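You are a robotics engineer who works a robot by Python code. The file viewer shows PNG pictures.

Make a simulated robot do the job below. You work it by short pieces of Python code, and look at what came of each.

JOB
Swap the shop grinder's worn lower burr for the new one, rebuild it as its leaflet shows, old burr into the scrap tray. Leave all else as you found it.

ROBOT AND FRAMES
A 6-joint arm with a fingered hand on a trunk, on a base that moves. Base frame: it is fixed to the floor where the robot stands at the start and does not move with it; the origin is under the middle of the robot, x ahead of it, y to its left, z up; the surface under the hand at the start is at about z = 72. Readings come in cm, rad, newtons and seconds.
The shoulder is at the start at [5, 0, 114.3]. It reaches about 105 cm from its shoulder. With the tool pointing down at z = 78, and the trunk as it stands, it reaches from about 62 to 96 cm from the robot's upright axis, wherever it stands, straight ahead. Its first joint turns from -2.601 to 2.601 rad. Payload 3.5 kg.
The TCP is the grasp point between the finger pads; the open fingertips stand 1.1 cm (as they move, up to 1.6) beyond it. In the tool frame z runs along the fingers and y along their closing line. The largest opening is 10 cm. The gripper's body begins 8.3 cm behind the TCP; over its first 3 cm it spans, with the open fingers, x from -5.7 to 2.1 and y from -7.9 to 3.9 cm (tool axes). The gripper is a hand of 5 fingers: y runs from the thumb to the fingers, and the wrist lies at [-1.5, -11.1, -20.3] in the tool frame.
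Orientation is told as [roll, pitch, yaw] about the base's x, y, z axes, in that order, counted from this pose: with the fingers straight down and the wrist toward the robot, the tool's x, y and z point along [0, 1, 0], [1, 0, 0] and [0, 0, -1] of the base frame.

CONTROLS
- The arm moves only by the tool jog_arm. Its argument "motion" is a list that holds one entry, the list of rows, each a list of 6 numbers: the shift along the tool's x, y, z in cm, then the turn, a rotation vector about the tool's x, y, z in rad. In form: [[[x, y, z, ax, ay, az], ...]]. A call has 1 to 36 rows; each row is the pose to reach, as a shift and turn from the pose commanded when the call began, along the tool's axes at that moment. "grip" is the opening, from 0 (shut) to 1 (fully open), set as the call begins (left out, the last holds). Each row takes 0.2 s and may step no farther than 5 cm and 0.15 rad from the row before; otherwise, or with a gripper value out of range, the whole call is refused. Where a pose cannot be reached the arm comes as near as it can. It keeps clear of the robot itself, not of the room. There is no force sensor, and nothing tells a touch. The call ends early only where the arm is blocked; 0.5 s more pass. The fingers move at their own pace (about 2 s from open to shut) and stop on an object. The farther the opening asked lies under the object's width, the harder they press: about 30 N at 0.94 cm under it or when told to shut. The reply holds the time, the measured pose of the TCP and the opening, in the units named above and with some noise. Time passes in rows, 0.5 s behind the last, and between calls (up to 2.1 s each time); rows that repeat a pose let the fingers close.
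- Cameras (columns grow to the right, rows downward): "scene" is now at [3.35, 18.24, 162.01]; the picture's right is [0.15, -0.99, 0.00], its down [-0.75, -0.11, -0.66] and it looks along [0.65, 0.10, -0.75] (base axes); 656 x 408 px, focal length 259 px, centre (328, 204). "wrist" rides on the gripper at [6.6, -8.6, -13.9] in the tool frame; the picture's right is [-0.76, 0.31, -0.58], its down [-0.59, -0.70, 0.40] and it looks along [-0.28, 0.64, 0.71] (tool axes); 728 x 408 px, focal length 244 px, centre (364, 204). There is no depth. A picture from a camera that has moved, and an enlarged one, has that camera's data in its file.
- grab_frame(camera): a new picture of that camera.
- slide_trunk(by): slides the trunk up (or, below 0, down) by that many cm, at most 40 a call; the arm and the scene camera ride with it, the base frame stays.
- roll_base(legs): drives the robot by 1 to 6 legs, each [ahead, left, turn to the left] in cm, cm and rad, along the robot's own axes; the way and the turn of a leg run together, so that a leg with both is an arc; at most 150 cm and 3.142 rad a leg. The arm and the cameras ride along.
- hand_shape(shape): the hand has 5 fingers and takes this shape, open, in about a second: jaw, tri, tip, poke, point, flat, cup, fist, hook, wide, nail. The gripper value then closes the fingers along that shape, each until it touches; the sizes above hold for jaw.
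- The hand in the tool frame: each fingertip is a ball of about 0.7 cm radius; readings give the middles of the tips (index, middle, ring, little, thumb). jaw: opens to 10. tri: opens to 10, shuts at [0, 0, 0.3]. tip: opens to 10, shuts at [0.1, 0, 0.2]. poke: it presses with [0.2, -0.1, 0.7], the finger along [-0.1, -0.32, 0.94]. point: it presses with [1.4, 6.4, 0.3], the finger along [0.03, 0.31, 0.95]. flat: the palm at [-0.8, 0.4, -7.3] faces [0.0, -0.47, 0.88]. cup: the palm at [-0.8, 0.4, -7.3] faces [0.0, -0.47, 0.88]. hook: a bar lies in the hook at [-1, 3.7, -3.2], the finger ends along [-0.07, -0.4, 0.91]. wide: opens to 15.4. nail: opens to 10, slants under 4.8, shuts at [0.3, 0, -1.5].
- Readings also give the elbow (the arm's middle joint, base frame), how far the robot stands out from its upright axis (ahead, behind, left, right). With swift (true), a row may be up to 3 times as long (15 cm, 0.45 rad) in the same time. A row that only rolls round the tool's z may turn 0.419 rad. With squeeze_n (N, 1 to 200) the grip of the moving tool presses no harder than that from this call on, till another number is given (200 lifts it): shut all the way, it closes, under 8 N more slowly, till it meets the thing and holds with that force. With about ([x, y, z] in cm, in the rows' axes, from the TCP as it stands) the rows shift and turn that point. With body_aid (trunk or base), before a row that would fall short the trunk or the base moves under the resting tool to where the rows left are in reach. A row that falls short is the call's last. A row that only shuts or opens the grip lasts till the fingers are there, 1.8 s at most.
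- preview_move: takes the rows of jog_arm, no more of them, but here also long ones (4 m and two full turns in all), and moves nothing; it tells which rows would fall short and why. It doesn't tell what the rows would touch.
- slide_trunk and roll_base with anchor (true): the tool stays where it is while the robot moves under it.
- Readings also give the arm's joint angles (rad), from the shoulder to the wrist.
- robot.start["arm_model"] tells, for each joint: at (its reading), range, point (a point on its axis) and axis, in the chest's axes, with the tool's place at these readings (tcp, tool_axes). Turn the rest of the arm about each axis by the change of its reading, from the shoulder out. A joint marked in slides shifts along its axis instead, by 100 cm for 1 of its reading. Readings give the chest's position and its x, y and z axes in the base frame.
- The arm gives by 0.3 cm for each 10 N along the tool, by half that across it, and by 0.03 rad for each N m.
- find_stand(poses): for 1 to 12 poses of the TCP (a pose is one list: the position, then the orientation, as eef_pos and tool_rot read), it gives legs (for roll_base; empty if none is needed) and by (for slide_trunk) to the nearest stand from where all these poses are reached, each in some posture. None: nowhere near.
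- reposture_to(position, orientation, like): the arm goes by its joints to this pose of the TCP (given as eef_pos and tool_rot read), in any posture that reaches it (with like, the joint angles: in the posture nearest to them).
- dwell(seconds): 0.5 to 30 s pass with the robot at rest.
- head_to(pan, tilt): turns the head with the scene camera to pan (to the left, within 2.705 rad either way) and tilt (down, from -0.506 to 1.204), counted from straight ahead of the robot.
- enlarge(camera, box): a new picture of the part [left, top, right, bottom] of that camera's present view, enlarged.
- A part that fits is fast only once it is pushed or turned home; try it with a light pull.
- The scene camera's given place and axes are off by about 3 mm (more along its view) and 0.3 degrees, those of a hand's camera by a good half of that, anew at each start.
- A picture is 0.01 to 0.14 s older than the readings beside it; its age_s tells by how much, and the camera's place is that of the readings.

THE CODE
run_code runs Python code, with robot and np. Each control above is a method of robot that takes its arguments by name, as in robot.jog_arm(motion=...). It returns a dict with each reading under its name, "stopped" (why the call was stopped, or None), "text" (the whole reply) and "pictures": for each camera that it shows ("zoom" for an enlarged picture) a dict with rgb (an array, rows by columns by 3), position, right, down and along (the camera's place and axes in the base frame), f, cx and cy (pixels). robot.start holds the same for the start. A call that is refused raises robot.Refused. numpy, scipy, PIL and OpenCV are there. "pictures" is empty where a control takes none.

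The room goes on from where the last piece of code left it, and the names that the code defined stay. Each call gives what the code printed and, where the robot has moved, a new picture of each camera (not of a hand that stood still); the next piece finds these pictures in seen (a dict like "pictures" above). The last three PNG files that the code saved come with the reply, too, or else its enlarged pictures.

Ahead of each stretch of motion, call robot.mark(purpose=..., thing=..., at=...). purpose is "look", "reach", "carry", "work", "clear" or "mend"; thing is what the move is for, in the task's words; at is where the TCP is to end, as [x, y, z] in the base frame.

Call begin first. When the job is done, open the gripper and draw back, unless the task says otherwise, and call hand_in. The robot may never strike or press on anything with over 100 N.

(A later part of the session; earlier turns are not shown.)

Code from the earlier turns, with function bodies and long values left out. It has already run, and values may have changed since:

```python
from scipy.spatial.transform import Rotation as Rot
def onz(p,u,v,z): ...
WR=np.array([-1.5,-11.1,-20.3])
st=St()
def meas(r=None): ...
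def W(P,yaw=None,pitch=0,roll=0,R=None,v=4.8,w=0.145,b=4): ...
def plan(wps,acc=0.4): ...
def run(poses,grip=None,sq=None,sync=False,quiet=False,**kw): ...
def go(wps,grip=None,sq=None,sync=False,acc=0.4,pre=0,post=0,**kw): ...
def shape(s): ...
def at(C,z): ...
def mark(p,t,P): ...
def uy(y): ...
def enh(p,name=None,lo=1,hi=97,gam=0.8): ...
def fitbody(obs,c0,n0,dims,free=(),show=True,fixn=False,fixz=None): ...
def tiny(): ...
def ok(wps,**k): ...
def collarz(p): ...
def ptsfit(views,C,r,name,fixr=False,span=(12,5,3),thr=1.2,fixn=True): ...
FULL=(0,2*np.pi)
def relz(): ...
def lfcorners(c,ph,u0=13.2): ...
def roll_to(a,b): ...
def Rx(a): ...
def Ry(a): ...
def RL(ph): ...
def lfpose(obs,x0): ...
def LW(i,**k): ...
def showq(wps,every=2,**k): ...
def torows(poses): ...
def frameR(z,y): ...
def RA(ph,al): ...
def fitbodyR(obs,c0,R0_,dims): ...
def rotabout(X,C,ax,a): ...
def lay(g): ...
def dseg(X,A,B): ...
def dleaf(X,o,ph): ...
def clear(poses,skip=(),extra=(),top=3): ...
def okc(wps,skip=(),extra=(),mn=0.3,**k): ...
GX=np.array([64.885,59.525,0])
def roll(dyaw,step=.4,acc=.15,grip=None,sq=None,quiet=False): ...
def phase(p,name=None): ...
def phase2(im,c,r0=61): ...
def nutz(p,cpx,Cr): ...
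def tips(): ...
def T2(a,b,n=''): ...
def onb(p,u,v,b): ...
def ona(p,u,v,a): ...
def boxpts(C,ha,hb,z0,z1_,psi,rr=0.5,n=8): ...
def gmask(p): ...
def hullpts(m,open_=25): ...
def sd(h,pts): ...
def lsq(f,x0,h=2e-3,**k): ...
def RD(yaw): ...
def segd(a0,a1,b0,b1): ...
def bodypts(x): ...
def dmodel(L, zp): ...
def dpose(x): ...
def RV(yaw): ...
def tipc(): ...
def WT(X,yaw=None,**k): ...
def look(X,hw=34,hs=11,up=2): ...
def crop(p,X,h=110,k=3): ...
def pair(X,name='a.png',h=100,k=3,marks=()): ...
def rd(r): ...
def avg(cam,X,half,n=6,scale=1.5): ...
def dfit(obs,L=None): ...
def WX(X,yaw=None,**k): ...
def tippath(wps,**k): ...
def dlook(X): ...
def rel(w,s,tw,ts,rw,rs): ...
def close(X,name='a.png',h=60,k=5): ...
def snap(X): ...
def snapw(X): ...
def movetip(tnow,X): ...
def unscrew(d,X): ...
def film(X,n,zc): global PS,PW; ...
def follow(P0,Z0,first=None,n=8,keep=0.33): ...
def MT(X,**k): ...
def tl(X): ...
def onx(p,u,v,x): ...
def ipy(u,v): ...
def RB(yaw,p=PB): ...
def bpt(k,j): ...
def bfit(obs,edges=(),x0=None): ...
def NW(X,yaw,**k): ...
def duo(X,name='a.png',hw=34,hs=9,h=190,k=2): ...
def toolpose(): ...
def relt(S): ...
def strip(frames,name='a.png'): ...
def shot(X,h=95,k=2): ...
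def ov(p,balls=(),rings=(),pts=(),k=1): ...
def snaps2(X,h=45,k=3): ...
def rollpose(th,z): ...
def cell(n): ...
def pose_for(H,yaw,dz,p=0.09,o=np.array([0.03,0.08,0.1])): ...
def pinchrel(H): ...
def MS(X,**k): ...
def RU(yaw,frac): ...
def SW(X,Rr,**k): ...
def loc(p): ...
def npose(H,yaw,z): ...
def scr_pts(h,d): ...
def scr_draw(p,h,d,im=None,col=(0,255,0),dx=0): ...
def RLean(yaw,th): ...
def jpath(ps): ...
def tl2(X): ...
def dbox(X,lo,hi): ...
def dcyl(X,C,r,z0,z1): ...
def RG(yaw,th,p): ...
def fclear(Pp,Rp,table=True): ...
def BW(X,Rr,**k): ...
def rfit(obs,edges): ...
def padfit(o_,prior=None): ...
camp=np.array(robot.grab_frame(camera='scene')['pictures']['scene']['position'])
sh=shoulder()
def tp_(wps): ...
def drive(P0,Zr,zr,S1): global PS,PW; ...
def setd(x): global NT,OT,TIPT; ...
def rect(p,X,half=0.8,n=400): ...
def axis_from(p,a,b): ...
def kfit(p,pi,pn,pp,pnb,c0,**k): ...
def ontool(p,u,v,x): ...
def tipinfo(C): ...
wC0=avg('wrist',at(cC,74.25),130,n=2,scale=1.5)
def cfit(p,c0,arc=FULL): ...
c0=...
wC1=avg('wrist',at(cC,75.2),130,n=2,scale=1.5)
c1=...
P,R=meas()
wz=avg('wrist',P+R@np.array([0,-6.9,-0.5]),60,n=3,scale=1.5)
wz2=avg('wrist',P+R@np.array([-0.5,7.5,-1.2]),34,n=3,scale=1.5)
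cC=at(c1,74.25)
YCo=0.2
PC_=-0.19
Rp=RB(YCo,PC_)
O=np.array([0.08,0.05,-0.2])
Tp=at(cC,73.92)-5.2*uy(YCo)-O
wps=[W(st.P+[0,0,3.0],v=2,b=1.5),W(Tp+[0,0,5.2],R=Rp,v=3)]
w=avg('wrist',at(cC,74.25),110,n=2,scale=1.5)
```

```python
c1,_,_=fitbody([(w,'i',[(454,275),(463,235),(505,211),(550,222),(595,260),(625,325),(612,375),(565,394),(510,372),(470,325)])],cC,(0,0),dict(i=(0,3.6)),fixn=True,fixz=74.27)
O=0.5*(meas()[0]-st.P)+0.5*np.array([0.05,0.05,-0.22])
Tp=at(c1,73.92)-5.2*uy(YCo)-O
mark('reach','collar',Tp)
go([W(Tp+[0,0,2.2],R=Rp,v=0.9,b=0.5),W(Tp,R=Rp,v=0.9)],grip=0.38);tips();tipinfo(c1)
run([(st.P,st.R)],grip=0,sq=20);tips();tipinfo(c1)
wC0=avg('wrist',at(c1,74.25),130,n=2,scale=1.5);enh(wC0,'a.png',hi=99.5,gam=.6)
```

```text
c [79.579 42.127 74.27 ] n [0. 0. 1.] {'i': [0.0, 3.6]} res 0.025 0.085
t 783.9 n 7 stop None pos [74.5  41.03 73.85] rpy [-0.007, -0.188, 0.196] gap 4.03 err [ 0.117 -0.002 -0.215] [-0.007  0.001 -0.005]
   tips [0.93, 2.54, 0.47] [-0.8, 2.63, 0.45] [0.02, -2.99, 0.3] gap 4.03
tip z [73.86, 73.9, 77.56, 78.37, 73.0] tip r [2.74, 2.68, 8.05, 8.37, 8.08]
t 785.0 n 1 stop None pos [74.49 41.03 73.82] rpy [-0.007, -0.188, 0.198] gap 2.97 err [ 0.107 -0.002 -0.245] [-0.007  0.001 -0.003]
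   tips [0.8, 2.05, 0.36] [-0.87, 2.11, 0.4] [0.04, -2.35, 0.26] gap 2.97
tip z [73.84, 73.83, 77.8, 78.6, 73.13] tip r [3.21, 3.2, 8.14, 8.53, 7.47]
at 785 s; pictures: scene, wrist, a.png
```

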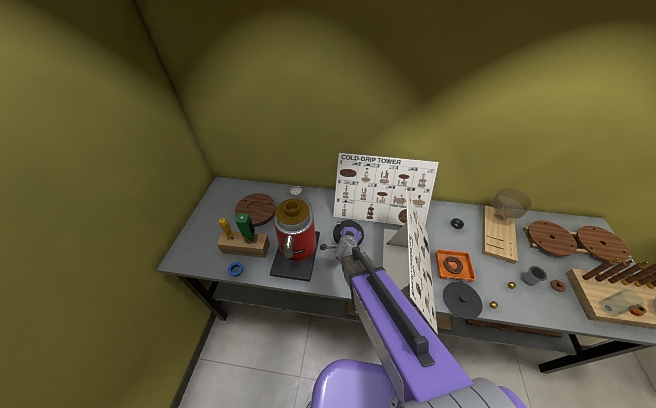

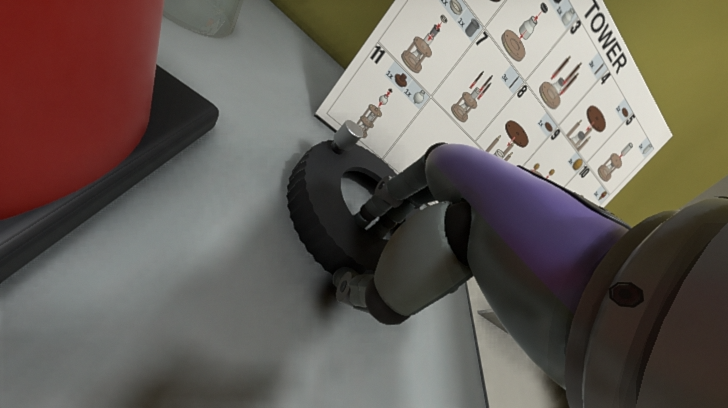

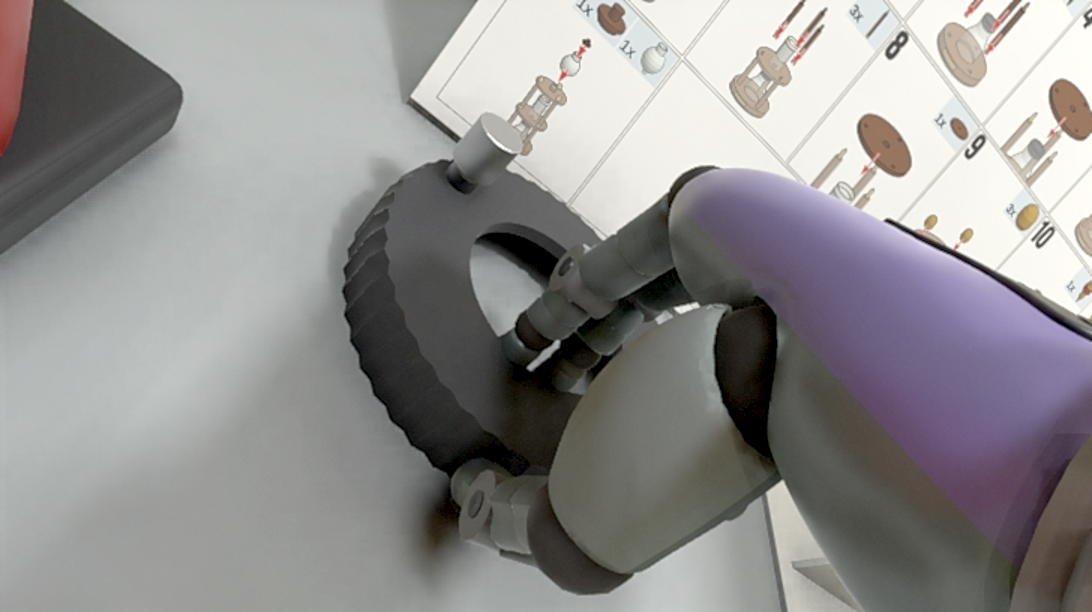

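```python
P0=st.P.copy();Pg,Rg_=meas();CT0=Rg_.T@(c1-Pg);CN0=Rg_.T@np.array([0,0,1.]);print(CT0,CN0)
mark('carry','collar',at(GX,97.3)-5.2*uy(1.4))
go([W(P0+[0,0,3.5],v=1.0)],acc=.25);tips()
P,R=meas();cp=P+R@CT0
w=avg('wrist',cp,110,n=2,scale=1.5);enh(w,'a.png',hi=99.5,gam=.6)
s=avg('scene',cp,22,n=4,scale=1.5);enh(s,'b.png',hi=99,gam=.6)
```

```text
[0.078 5.198 0.531] [-0.007  0.187 -0.982]
t 786.5 n 5 stop None pos [74.52 41.19 77.57] rpy [-0.007, -0.186, 0.196] gap 2.7 err [0.137 0.158 0.005] [-0.008  0.003 -0.005]
   tips [0.8, 2.05, 0.36] [-0.77, 2.15, 0.44] [0.04, -2.35, 0.26] gap 2.7
at 787 s; pictures: scene, wrist, a.png, b.png
```

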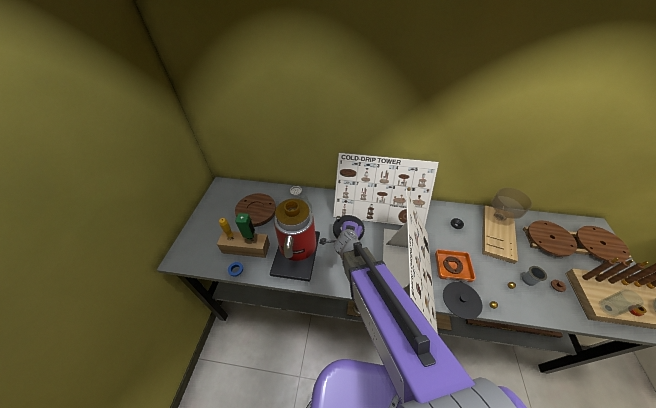

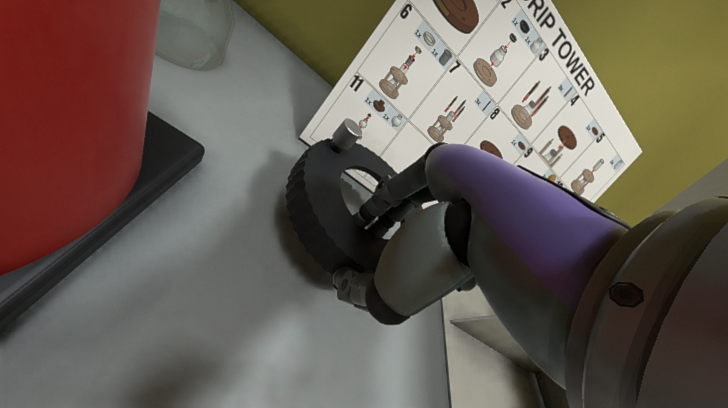

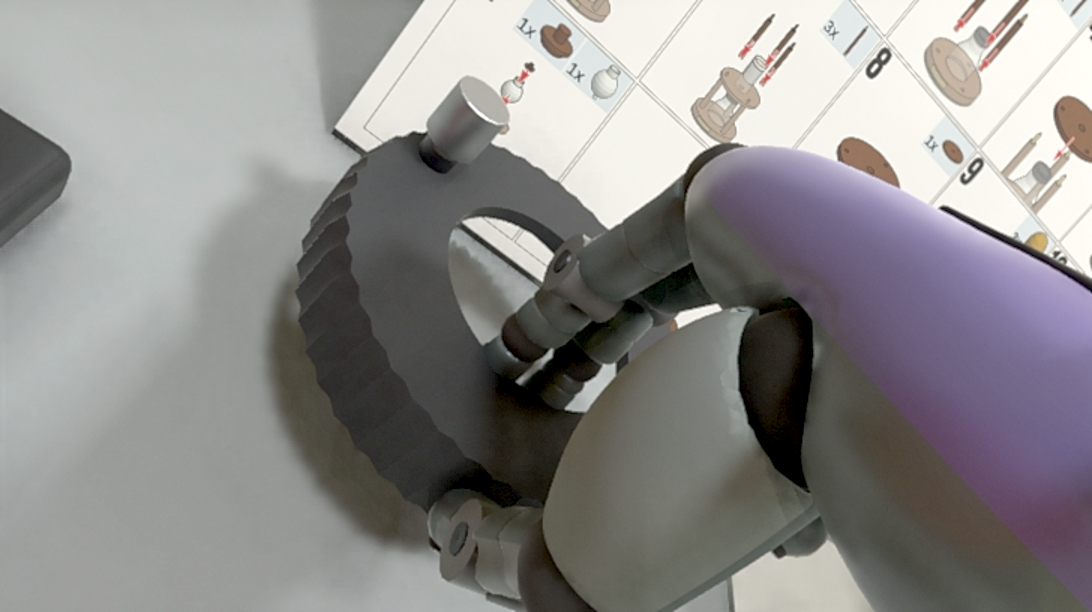

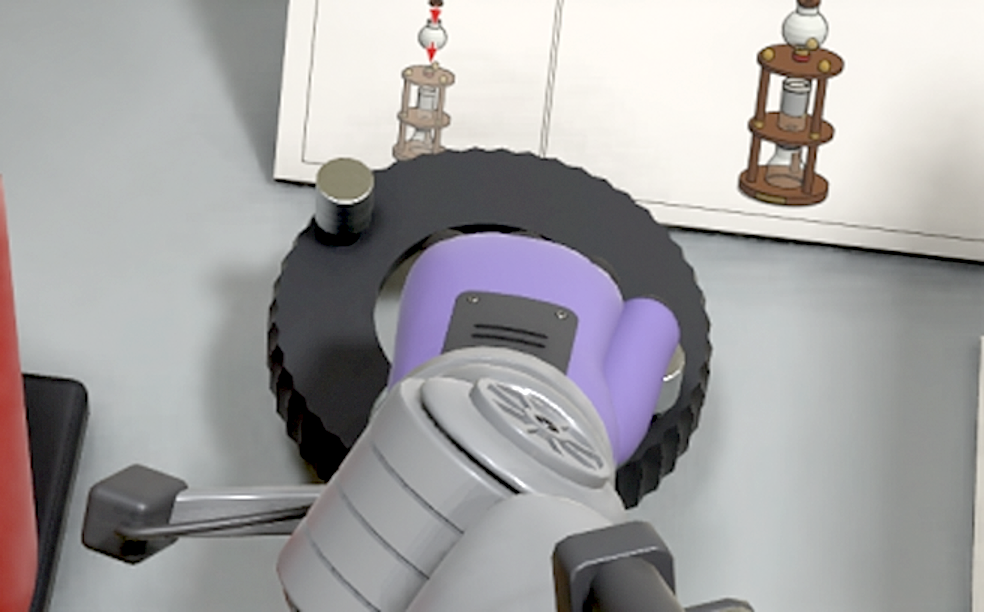

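```python
CD=dict(i=(0,3.6),o=(0,6.68),b=(2.12,6.68))
c,n,CD2=fitbody([(w,'i',[(448,255),(455,222),(490,207),(530,217),(562,240),(455,300),(475,338),(570,411)]),(w,'o',[(352,190),(348,250),(362,305),(390,368),(430,425),(470,465),(530,162),(575,197)]),(w,'b',[(299,280),(303,335),(322,388),(350,435),(385,478),(420,508)]),(s,'i',[(374,315),(385,277),(420,243),(480,224),(540,233),(600,268),(380,350)]),(s,'o',[(420,156),(490,150),(570,168),(640,207),(690,268),(709,335),(272,310),(290,250)])],cp,(0,0),CD,free=[('o',1),('b',1)])
P,R=meas();CT=R.T@(c-P);CN=R.T@n;print(CT,CN)
def RCo(yaw):
    R0_=RB(yaw,PC_);d=R0_@CN;ax=np.cross(d,[0,0,1.]);return Rot.from_rotvec(ax).as_matrix()@R0_
def WC(X,yaw,O=np.array([0.12,0.15,-0.1]),**k): R=RCo(yaw);return W(np.array(X)-R@CT-O,R=R,**k)
YG2=1.4
wps=[WC(at(cp+[0.3,-0.3,0],90),0.45,v=3.5,b=5),WC(at(cp+0.2*(GX-cp),102),0.85,v=3.5,b=5),WC(at(GX+0.15*(cp-GX),103.2),1.3,v=3,b=2),WC(at(GX,102.0),YG2,v=2)]
ps=plan(wps,acc=.25);print(len(ps),[np.round([np.linalg.norm((P_+R_@CT)[:2]-GX[:2]),(P_+R_@CT)[2]-2.15],1) for P_,R_ in ps]);clear(ps,skip=('table',));print(ok(wps,acc=.25))
print([segd(camp,at(GX,96.4)+6.5*uy(a),sh,ps[-1][0]+ps[-1][1]@WR)[0] for a in (2.2,-2.5,-0.9,0.6)])
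```

```text
c [79.67  42.202 77.803] n [-0.021 -0.008  1.   ] {'i': [0.0, 3.6], 'o': [0.0, 6.68], 'b': [2.12, 7.03]} res 0.048 0.385
[-0.005  5.201  0.742] [-0.011  0.163 -0.986]
16 [array([22.8, 76.2]), array([22.9, 77.7]), array([22.9, 80.3]), array([23. , 83.6]), array([22.8, 86.8]), array([22.1, 90.1]), array([20.9, 93.3]), array([19.6, 96.4]), array([17.2, 99.1]), array([ 14.1, 100.2]), array([ 10.8, 100.6]), array([  7.5, 100.8]), array([  4.4, 101. ]), array([  2.2, 100.7]), array([  0.6, 100.1]), array([ 0.2, 99.9])]
clear: [(('cam', 'body'), 4.7, 1), (('arm', 'leafF'), 6.2, 1), (('tips', 'body'), 7.3, 16)]
True
[19.3, 15.2, 10.5, 14.5]
at 787 s; pictures: scene, wrist
```

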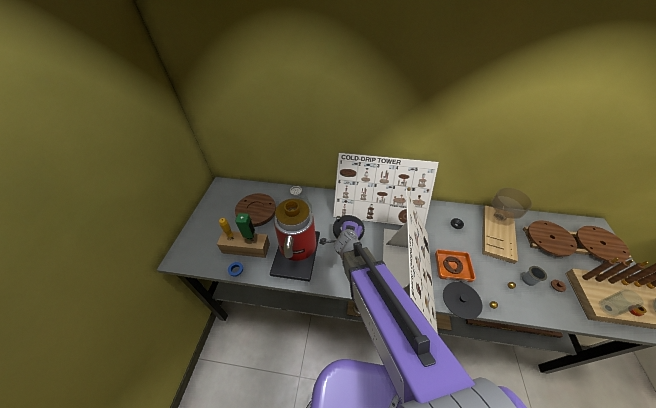

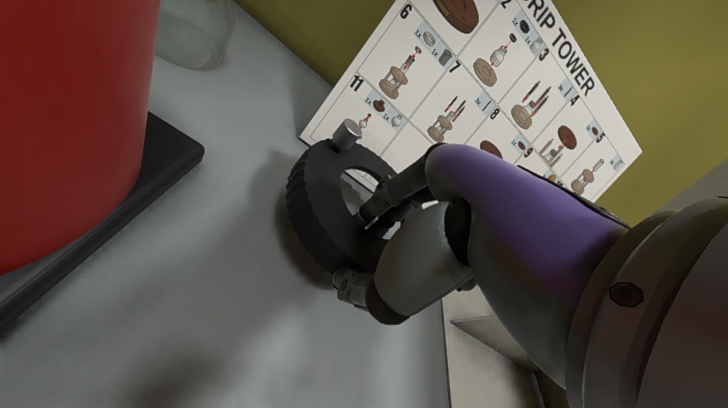

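```python
go(wps,acc=.25);tips()
P,R=meas();cp=P+R@CT
w=avg('wrist',cp-[0,0,2],110,n=2,scale=1.5);enh(w,'a.png',hi=99.5,gam=.6)
s=avg('scene',cp-[0,0,2],22,n=4,scale=1.5);enh(s,'b.png',hi=99,gam=.6)
```

```text
t 790.2 n 16 stop None pos [ 64.04  54.34 101.9 ] rpy [-0.014, -0.157, 1.397] gap 2.55 err [ 0.171  0.141 -0.081] [-0.008 -0.002 -0.005]
   tips [0.9, 2.04, 0.47] [-0.88, 2.02, 0.39] [0.09, -2.2, 0.31] gap 2.55
at 790 s; pictures: scene, wrist, a.png, b.png
```

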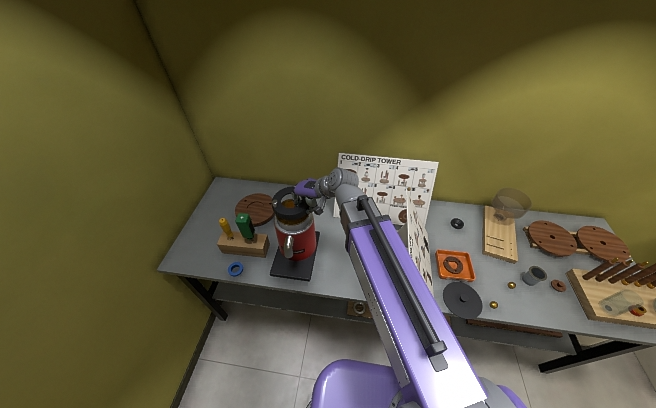

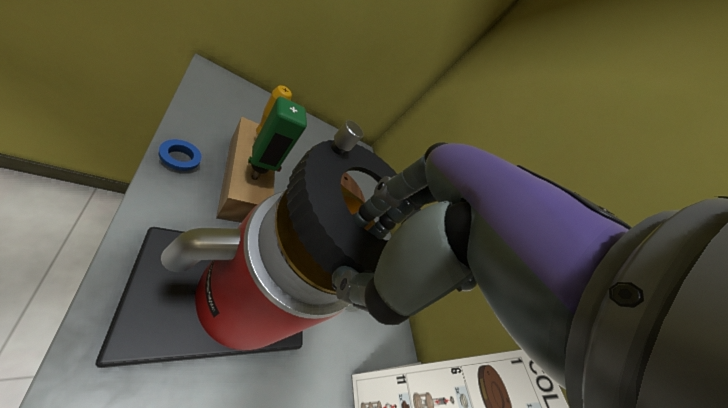

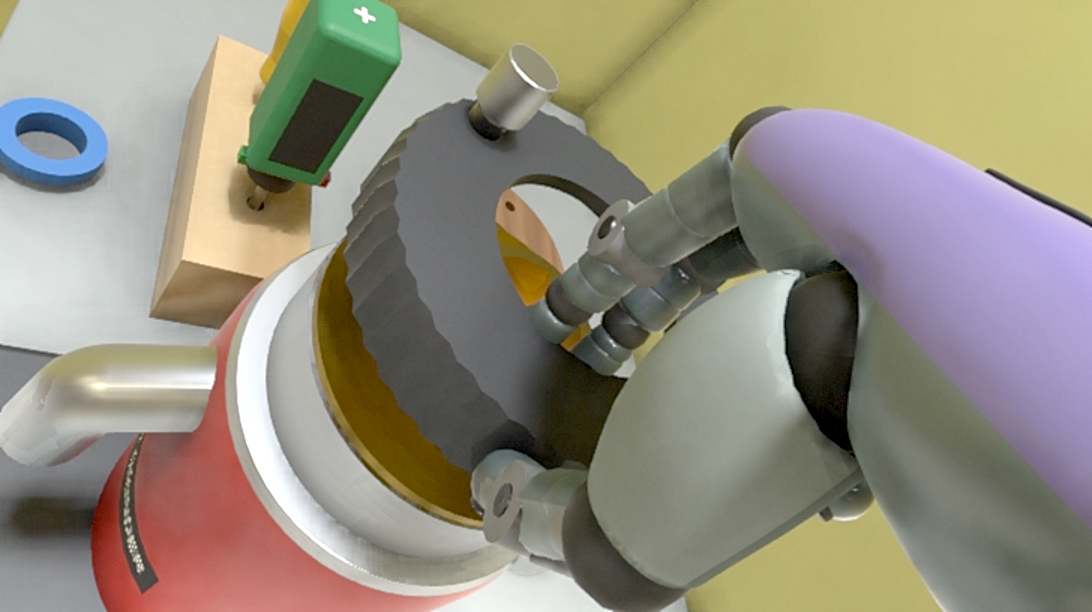

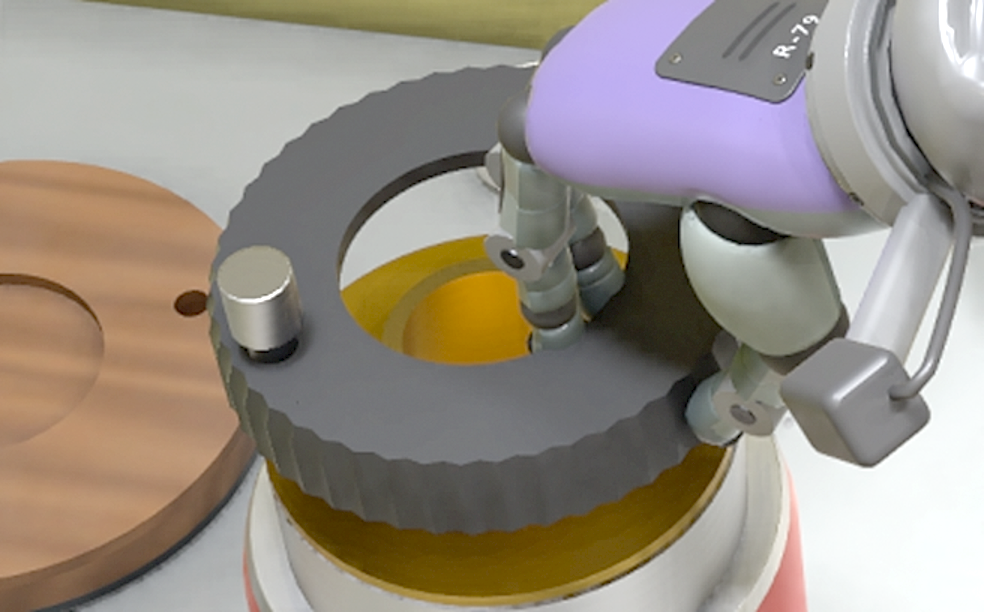

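```python
oc=[(s,'i',[(339,270),(350,225),(390,180),(440,157),(480,151),(350,310),(400,352),(460,365),(520,358),(628,250)]),(s,'o',[(225,225),(265,168),(330,112),(410,78),(500,65),(240,375),(300,428),(380,455),(460,463),(550,448),(630,415),(690,372)]),(s,'b',[(265,455),(320,500),(400,527),(470,534),(560,520),(640,485),(690,447)]),
    (w,'i',[(496,222),(503,190),(535,175),(580,186),(610,210),(503,265),(525,305),(570,350),(620,378)]),(w,'o',[(402,150),(397,210),(412,280),(445,345),(490,400),(530,430),(430,115),(560,125),(620,165)]),(w,'b',[(346,250),(353,310),(375,365),(405,412),(440,450),(468,472)])]
c,n,CD2=fitbody(oc,cp,(0,0),CD,free=[('o',1),('b',1),('b',0),('i',1)])
op=[(s,'p',[(272,470),(320,540),(380,578),(460,593),(560,583),(650,540),(708,480),(345,287),(400,253),(480,235)]),(w,'p',[(320,290),(320,350),(338,403),(373,457),(422,497),(470,518)])]
cpl,_,_=fitbody(op,at(GX,96.38),(0,0),dict(p=(0,6.19)),fixn=True)
for ob_,nm in ((oc[:3],'scene'),(oc[3:],'wrist')):
    cc_,nn_,_=fitbody(ob_,c,n[:2],CD2,fixz=c[2],show=False);cq,_,_=fitbody([op[0 if nm=='scene' else 1]],cpl,(0,0),dict(p=(0,6.19)),fixn=True,fixz=cpl[2],show=False);print(nm,cc_-cq,nn_)
pip=T2((w,605,228),(s,511,258),'PIP cap');dip=T2((w,560,305),(s,553,318),'DIP');P,R=meas()
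print('tip',P+R@np.array(st.last['fingertips'][0]),'radial',[round(float((c-X)@uy(1.4)),2) for X in (P+R@np.array(st.last['fingertips'][0]),dip,pip)]);tiny()
```

```text
c [ 65.188  59.53  102.06 ] n [-0.011  0.035  0.999] {'i': [0.0, 3.63], 'o': [0.0, 6.7], 'b': [2.46, 6.84]} res 0.032 0.103
c [65.141 59.638 96.248] n [0. 0. 1.] {'p': [0.0, 6.19]} res 0.047 0.133
scene [ 0.036 -0.105  5.813] [-0.011  0.037  0.999]
wrist [ 0.078 -0.134  5.813] [-0.008  0.036  0.999]
PIP cap [ 62.86  57.06 105.39] ab [ 75.81  38.22 105.39] [0. 0.]
DIP [ 63.45  56.5  102.94] ab [ 76.23  37.52 102.94] [0.03 0.03]
tip [ 63.522  56.553 101.742] radial [3.22, 3.28, 2.83]
at 790 s; pictures: t.png
```

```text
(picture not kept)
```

```python
bc=c-2.46*n;d=(bc-cpl);d[2]=0;print(d)
zc=c[2]-(cpl[2]-96.38)      # collar top, in the heights of my notes
Pseat=st.P-d-[0,0,zc-97.63];Rs=st.R.copy()
mark('carry','collar',Pseat)
go([W(Pseat+[0,0,2.7],v=1.0,b=0),W(Pseat+[0,0,1.45],v=0.5)]);tips()
def clook(X):
    w=avg('wrist',X,100,n=2,scale=1.5);enh(w,'a.png',hi=99.5,gam=.6)
    s=avg('scene',X,20,n=4,scale=1.5);enh(s,'b.png',hi=99,gam=.6);return w,s
w,s=clook(at(GX,97.5))
```

```text
[ 0.074 -0.194  0.   ]
t 791.6 n 6 stop None pos [63.84 54.52 99.81] rpy [-0.01, -0.179, 1.392] gap 2.53 err [0.045 0.127 0.942] [ 0.015 -0.002 -0.01 ]
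   tips [0.79, 2.05, 0.39] [-0.88, 2.02, 0.39] [0.09, -2.2, 0.31] gap 2.53
at 792 s; pictures: scene, wrist, a.png, b.png
```

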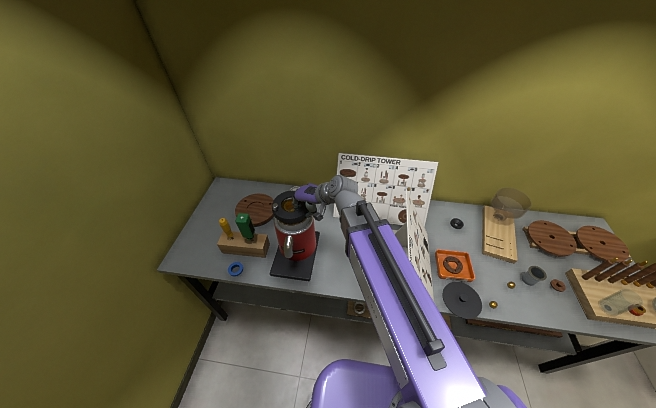

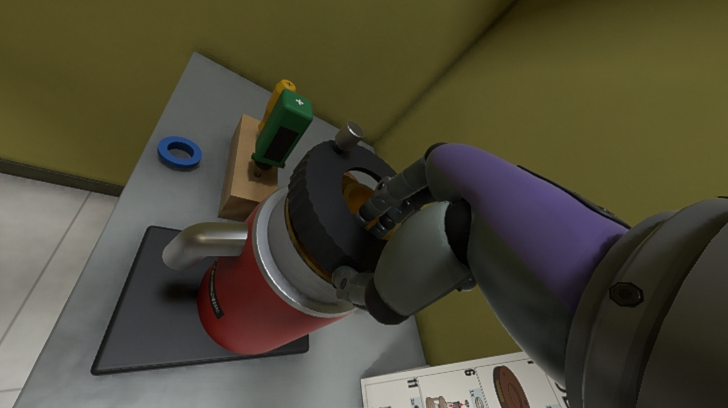

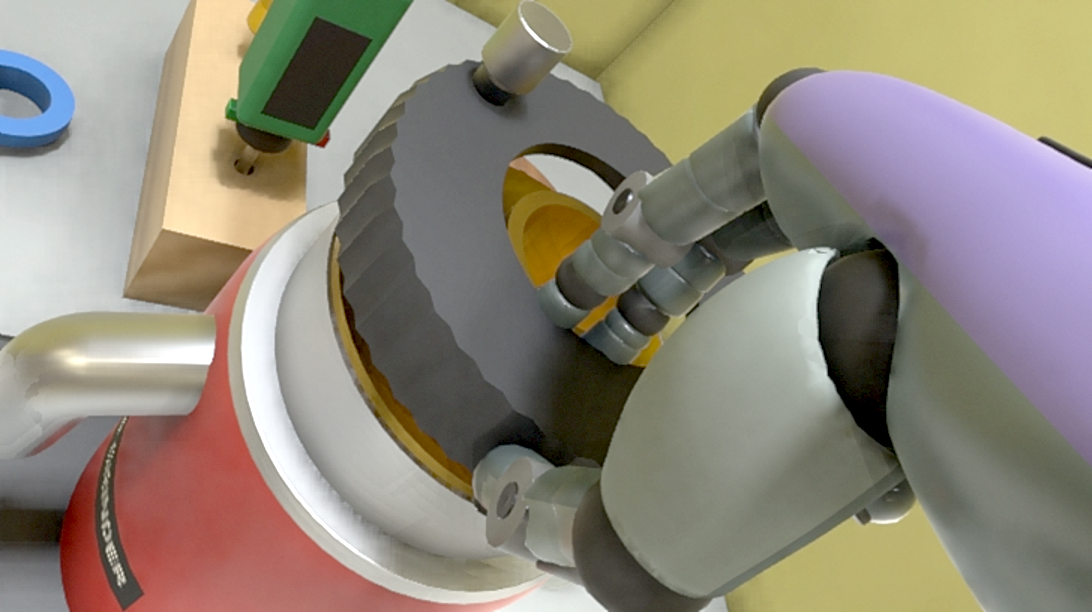

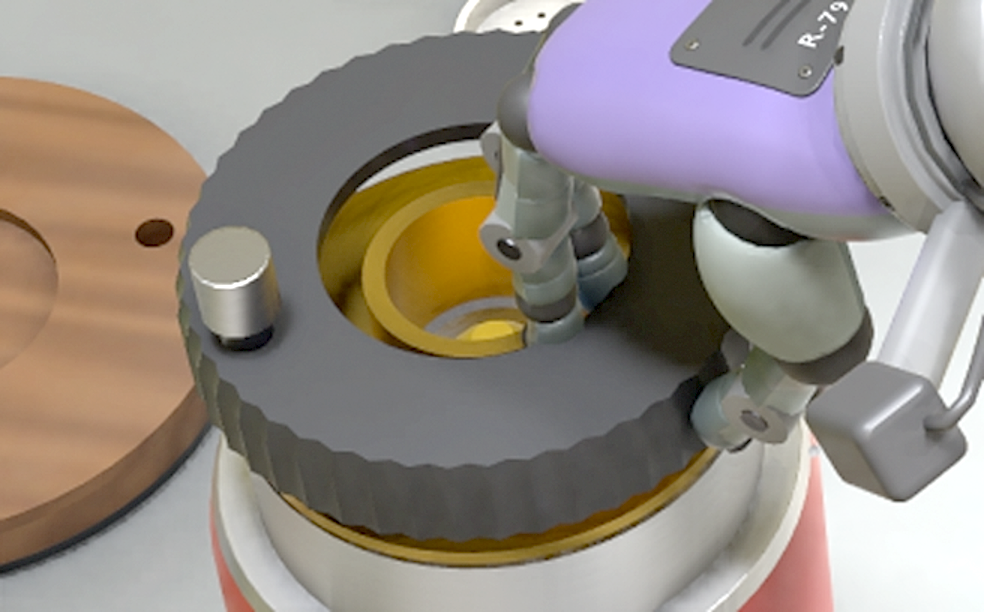

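```python
oc=[(s,'i',[(318,252),(330,205),(372,160),(425,132),(480,123),(330,300),(380,345),(450,361),(520,352),(633,235)]),(s,'o',[(200,200),(245,135),(320,75),(400,42),(490,31),(215,365),(285,428),(370,459),(460,467),(555,452),(635,415),(700,368)]),(s,'b',[(240,458),(305,505),(385,533),(470,542),(560,528),(640,490),(695,447)]),
    (w,'i',[(503,195),(512,162),(545,143),(595,158),(625,181),(512,245),(538,288),(585,336),(640,366)]),(w,'o',[(398,120),(394,185),(410,260),(445,330),(495,390),(540,425),(430,78),(575,90),(640,132)]),(w,'b',[(337,225),(345,292),(370,355),(402,405),(440,446),(470,470)])]
c,n,_=fitbody(oc,at(GX,100),(0,0),CD2)
op=[(s,'p',[(290,497),(345,535),(420,556),(490,558),(570,543),(650,507),(710,455),(360,193),(420,167),(480,158)]),(w,'p',[(333,260),(338,320),(362,378),(400,432),(440,468),(470,486)]),(s,'n',[(362,275),(375,230),(415,196),(470,181),(380,325),(425,351),(480,358)]),(w,'n',[(507,225),(520,198),(550,190),(590,207)])]
cn_,_,_=fitbody(op,at(GX,99.15),(0,0),dict(p=(2.77,6.19),n=(0,2.7)),fixn=True)
print('collar top centre - neck top',c-cn_,'bottom centre',c-2.46*n-cn_)
P,R=meas();print([np.round(P+R@np.array(t)-cn_,2) for t in st.last['fingertips'][:2]],[round(float(np.linalg.norm((P+R@np.array(t)-cn_)[:2])),2) for t in st.last['fingertips'][:2]]);print(cn_)
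tiny()
```

```text
c [ 64.872  59.475 100.404] n [-0.005  0.028  1.   ] {'i': [0.0, 3.63], 'o': [0.0, 6.7], 'b': [2.46, 6.84]} res 0.048 0.16
c [64.804 59.48  99.304] n [0. 0. 1.] {'p': [2.77, 6.19], 'n': [0.0, 2.7]} res 0.045 0.107
collar top centre - neck top [ 0.069 -0.005  1.099] bottom centre [ 0.08  -0.073 -1.36 ]
[array([-1.37, -2.77,  0.48]), array([ 0.27, -3.09,  0.49])] [3.08, 3.11]
[64.804 59.48  99.304]
at 792 s; pictures: t.png
```

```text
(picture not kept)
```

```python
e1=uy(1.4);Ft=np.array([-0.04,2.03,0.39]);Fs=Pseat+Rs@Ft-0.05*uy(1.4-np.pi/2)
def cpose(dy,dz,dp):
    R=Rs@Rot.from_rotvec([dp,0,0]).as_matrix();return (Fs+dy*e1+[0,0,dz]-R@Ft,R)
ps=[cpose(-0.1,2.55,-0.01),cpose(-0.45,2.6,-0.05),cpose(-0.5,2.2,-0.10),cpose(-0.48,1.6,-0.13),cpose(-0.45,1.0,-0.13),cpose(-0.42,0.6,-0.13)]
print(robot.preview_move(motion=[torows(ps)])['text'][:120])
mark('mend','collar',ps[-1][0])
run(ps);tips();w,s=clook(at(GX,97.5))
```

```text
every row is in reach
fingertips at the last pose, as now bent (base frame): [[63.3, 56.3, 97.7], [65.0, 56.0, 97.8], [6
t 793.2 n 6 stop None pos [63.85 54.1  97.84] rpy [-0.012, -0.292, 1.401] gap 2.52 err [0.171 0.102 0.09 ] [-0.002 -0.    -0.003]
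   tips [0.79, 2.05, 0.39] [-0.88, 2.02, 0.39] [0.09, -2.3, 0.36] gap 2.52
at 793 s; pictures: scene, wrist, a.png, b.png
```

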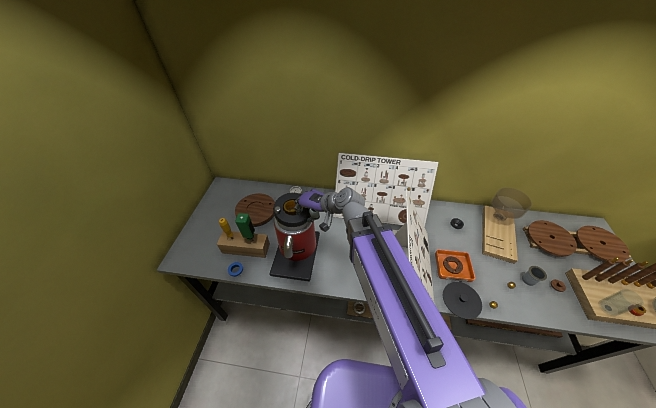

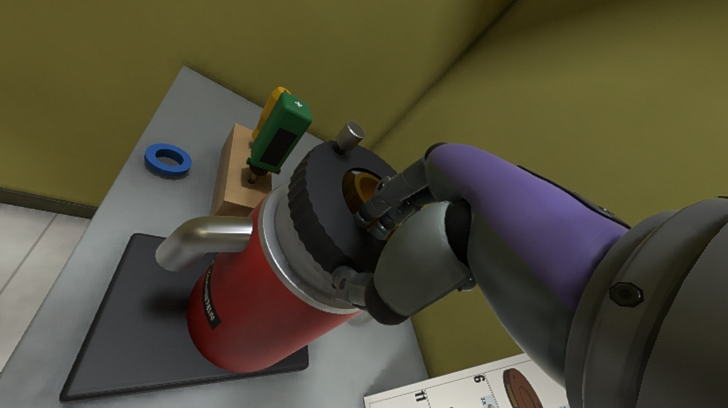

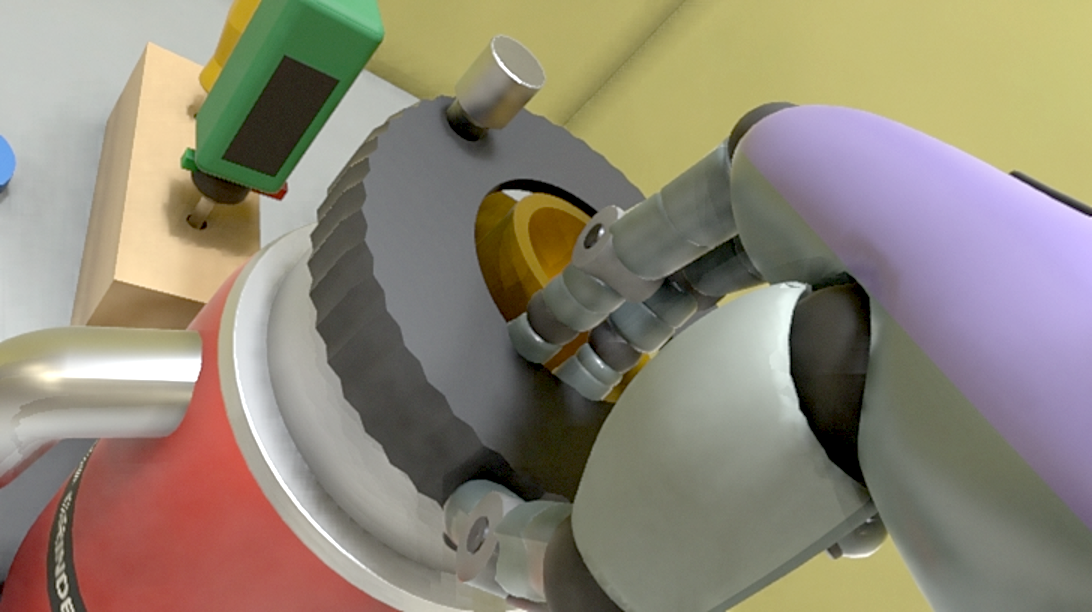

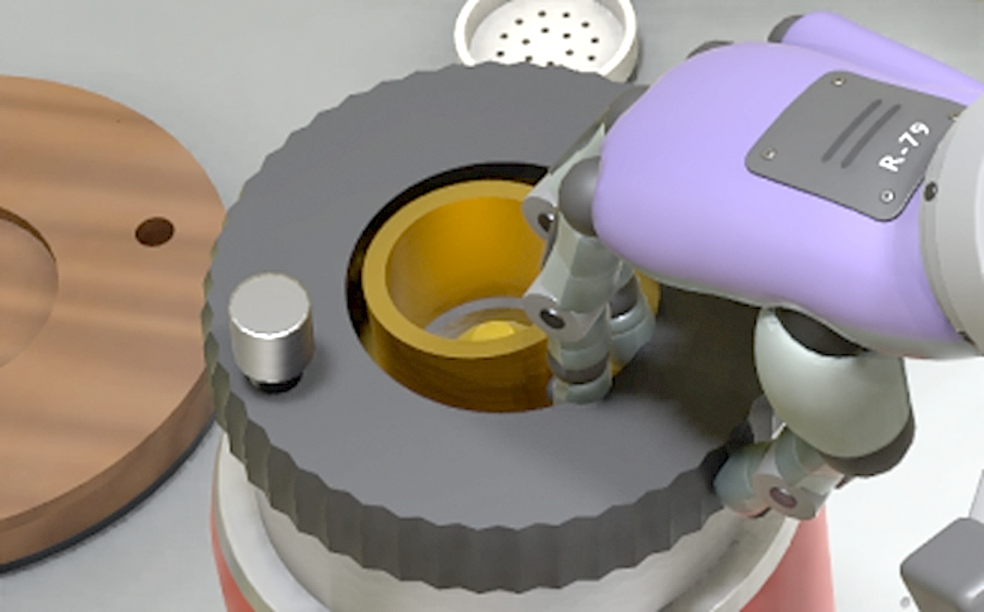

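```python
oc=[(s,'i',[(346,290),(358,243),(400,197),(455,169),(510,161),(545,164),(360,345),(410,390),(480,411),(545,407),(660,300)]),(s,'o',[(228,212),(275,150),(350,97),(430,68),(520,62),(600,76),(228,395),(300,478),(385,515),(480,529),(575,522),(650,492),(715,447)]),(s,'b',[(262,488),(325,545),(410,580),(500,592),(590,582),(670,548),(715,512)]),
    (w,'i',[(475,235),(483,197),(515,179),(560,187),(595,208),(484,280),(508,325),(555,373),(605,400)]),(w,'o',[(370,155),(364,222),(380,295),(415,365),(462,425),(505,458),(405,110),(545,120),(610,165)]),(w,'b',[(309,265),(316,328),(340,388),(370,437),(408,478),(442,505)])]
c,n,_=fitbody(oc,at(GX,98.5),(0,0),CD2)
op=[(s,'n',[(362,275),(375,230),(415,196),(470,180),(520,183),(380,325),(425,351),(480,358),(530,350)]),(w,'n',[(512,232),(518,203),(540,193),(580,208),(525,268),(543,290)])]
cn_,_,_=fitbody(op,at(GX,99.15),(0,0),dict(n=(0,2.7)),fixn=True)
b_=c-2.46*n-cn_;print('collar top centre - neck top',c-cn_,'bottom centre',b_,'along e1',b_@e1,'lateral',b_@uy(1.4-np.pi/2),'tilt',n@e1,n@uy(1.4-np.pi/2))
P,R=meas();print([np.round(P+R@np.array(t)-cn_,2) for t in st.last['fingertips'][:2]],[round(float(np.linalg.norm((P+R@np.array(t)-cn_)[:2])),2) for t in st.last['fingertips'][:2]]);print(cn_)
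tiny()
```

```text
c [64.914 58.971 98.918] n [-0.032 -0.104  0.994] {'i': [0.0, 3.63], 'o': [0.0, 6.7], 'b': [2.46, 6.84]} res 0.041 0.17
c [65.018 59.667 99.073] n [-0. -0.  1.] {'n': [0.0, 2.7]} res 0.04 0.114
collar top centre - neck top [-0.105 -0.696 -0.155] bottom centre [-0.026 -0.44  -2.6  ] along e1 -0.4379663378274303 lateral 0.049362395938361656 tilt -0.10791712669991796 -0.013877091218722631
[array([-1.59, -3.39, -1.03]), array([ 0.05, -3.7 , -1.02])] [3.74, 3.7]
[65.018 59.667 99.073]
at 793 s; pictures: t.png
```

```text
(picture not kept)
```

```python
ps=[cpose(-0.2,0.3,-0.13),cpose(0.0,0.1,-0.13),cpose(0.03,0.05,-0.10),cpose(0.03,0.0,-0.07),cpose(0.0,-0.05,-0.04),cpose(-0.03,-0.1,-0.025)]
mark('carry','collar',ps[-1][0])
run(ps);tips();w,s=clook(at(GX,97.5))
```

```text
t 794.7 n 6 stop None pos [64.01 54.06 97.71] rpy [-0.016, -0.207, 1.397] gap 2.45 err [ 0.269 -0.312  0.443] [ 0.017 -0.008 -0.006]
   tips [0.76, 1.8, 0.35] [-0.85, 1.69, 0.24] [0.25, -2.38, 0.32] gap 2.45
at 795 s; pictures: scene, wrist, a.png, b.png
```

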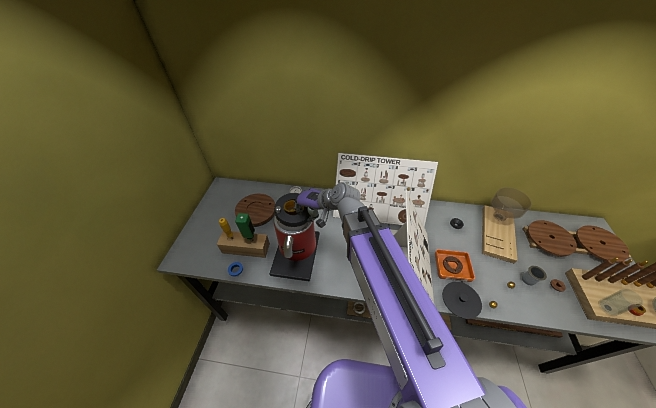

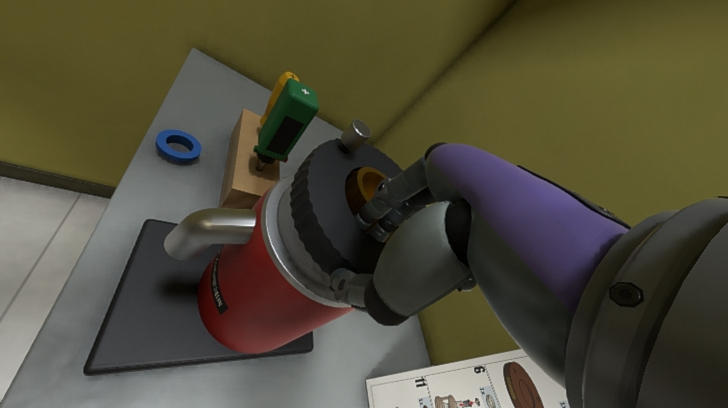

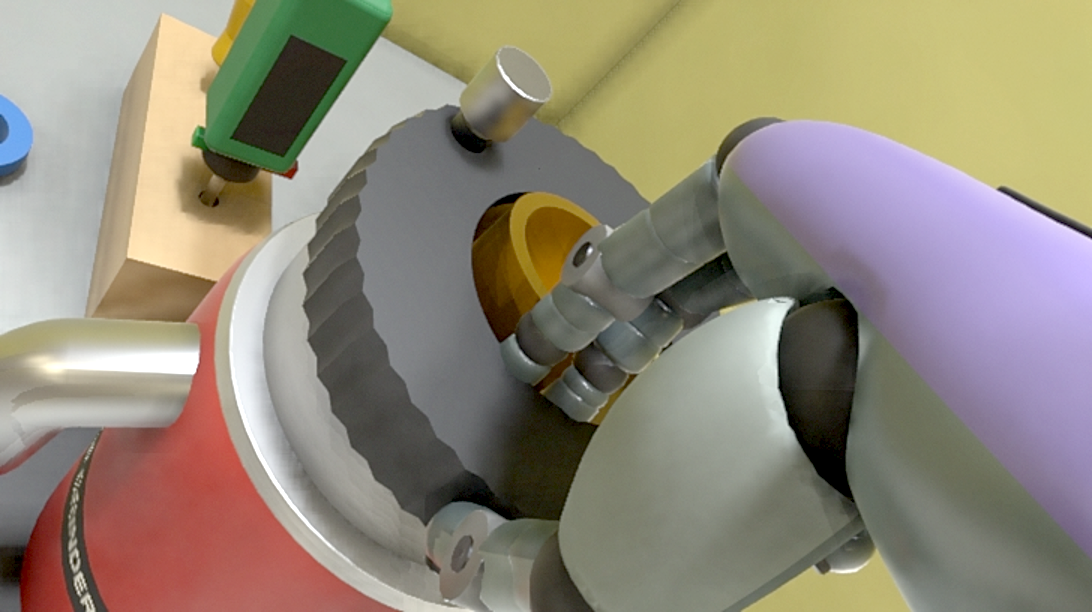

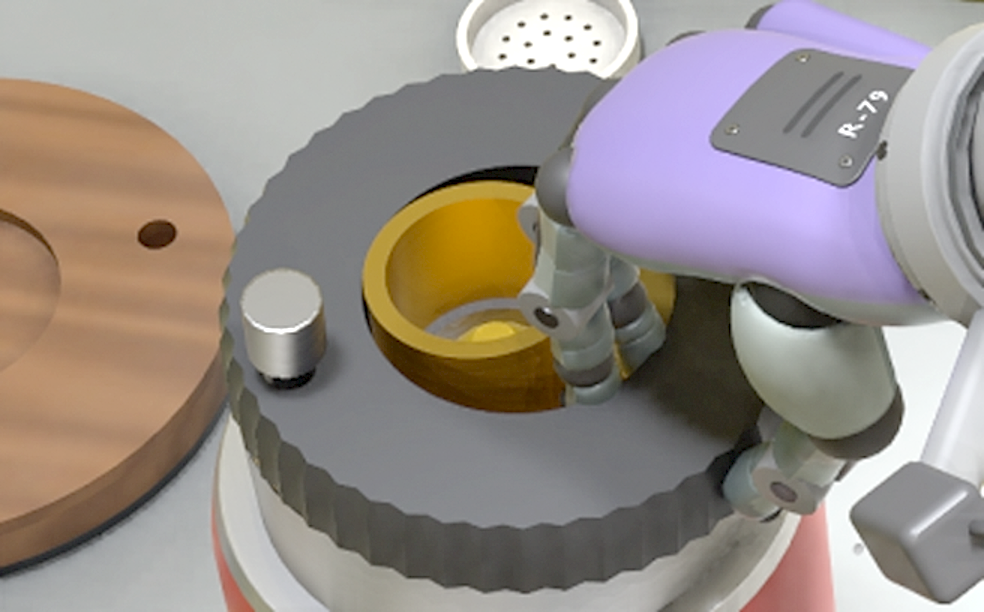

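```python
oc=[(s,'i',[(366,310),(415,197),(470,172),(530,166),(378,350),(425,393),(490,413),(555,409),(677,300)]),(s,'o',[(240,225),(290,155),(365,102),(445,72),(530,66),(600,76),(245,400),(315,480),(400,516),(495,528),(590,518),(665,487),(725,445)]),(s,'b',[(272,485),(340,547),(425,580),(510,591),(600,580),(680,545),(722,510)]),
    (w,'i',[(471,250),(480,213),(505,195),(525,192),(478,295),(500,340),(548,398),(595,424)]),(w,'o',[(364,170),(357,240),(372,315),(408,390),(452,450),(492,490),(400,122),(550,128),(615,172)]),(w,'b',[(303,280),(308,342),(330,402),(360,455),(398,500),(428,525)])]
c,n,_=fitbody(oc,at(GX,98.5),(0,0),CD2)
op=[(s,'n',[(363,275),(376,232),(415,198),(470,182),(520,185),(381,326),(425,352),(480,359),(530,351)]),(w,'n',[(509,232),(515,203),(537,192),(577,207),(522,268),(540,295)])]
cn_,_,_=fitbody(op,at(GX,99.15),(0,0),dict(n=(0,2.7)),fixn=True)
b_=c-2.46*n-cn_;print('collar top centre - neck top',c-cn_,'bottom centre',b_,'along e1',b_@e1,'lateral',b_@uy(1.4-np.pi/2),'tilt',n@e1,n@uy(1.4-np.pi/2))
P,R=meas();print([np.round(P+R@np.array(t)-cn_,2) for t in st.last['fingertips'][:2]],[round(float(np.linalg.norm((P+R@np.array(t)-cn_)[:2])),2) for t in st.last['fingertips'][:2]]);print(cn_)
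print('ring, little',[np.round(P+R@np.array(t)-cn_,2) for t in st.last['fingertips'][2:]])
wz=avg('wrist',P+R@Ft+[0,0,0.8],40,n=3,scale=1.5);enh(wz,'a.png',hi=99.5,gam=.7)
sz=avg('scene',P+R@Ft+[0,0,0.8],11,n=8,scale=1.5);enh(sz,'b.png',hi=99.5,gam=.7)
```

```text
c [65.242 58.853 98.574] n [-0.034 -0.081  0.996] {'i': [0.0, 3.63], 'o': [0.0, 6.7], 'b': [2.46, 6.84]} res 0.042 0.181
c [65.088 59.709 98.958] n [-0. -0.  1.] {'n': [0.0, 2.7]} res 0.028 0.116
collar top centre - neck top [ 0.154 -0.856 -0.384] bottom centre [ 0.238 -0.658 -2.835] along e1 -0.6076339111723578 lateral 0.3460874070639871 tilt -0.08538904243068186 -0.019850543059160394
[array([-1.5 , -3.71, -1.23]), array([ 0.06, -4.12, -1.12])] [4.0, 4.12]
[65.088 59.709 98.958]
ring, little [array([ 0.61, -9.08,  3.78]), array([ 1.43, -9.13,  4.54]), array([-1.71, -7.84, -2.05])]
at 795 s; pictures: a.png, b.png
```

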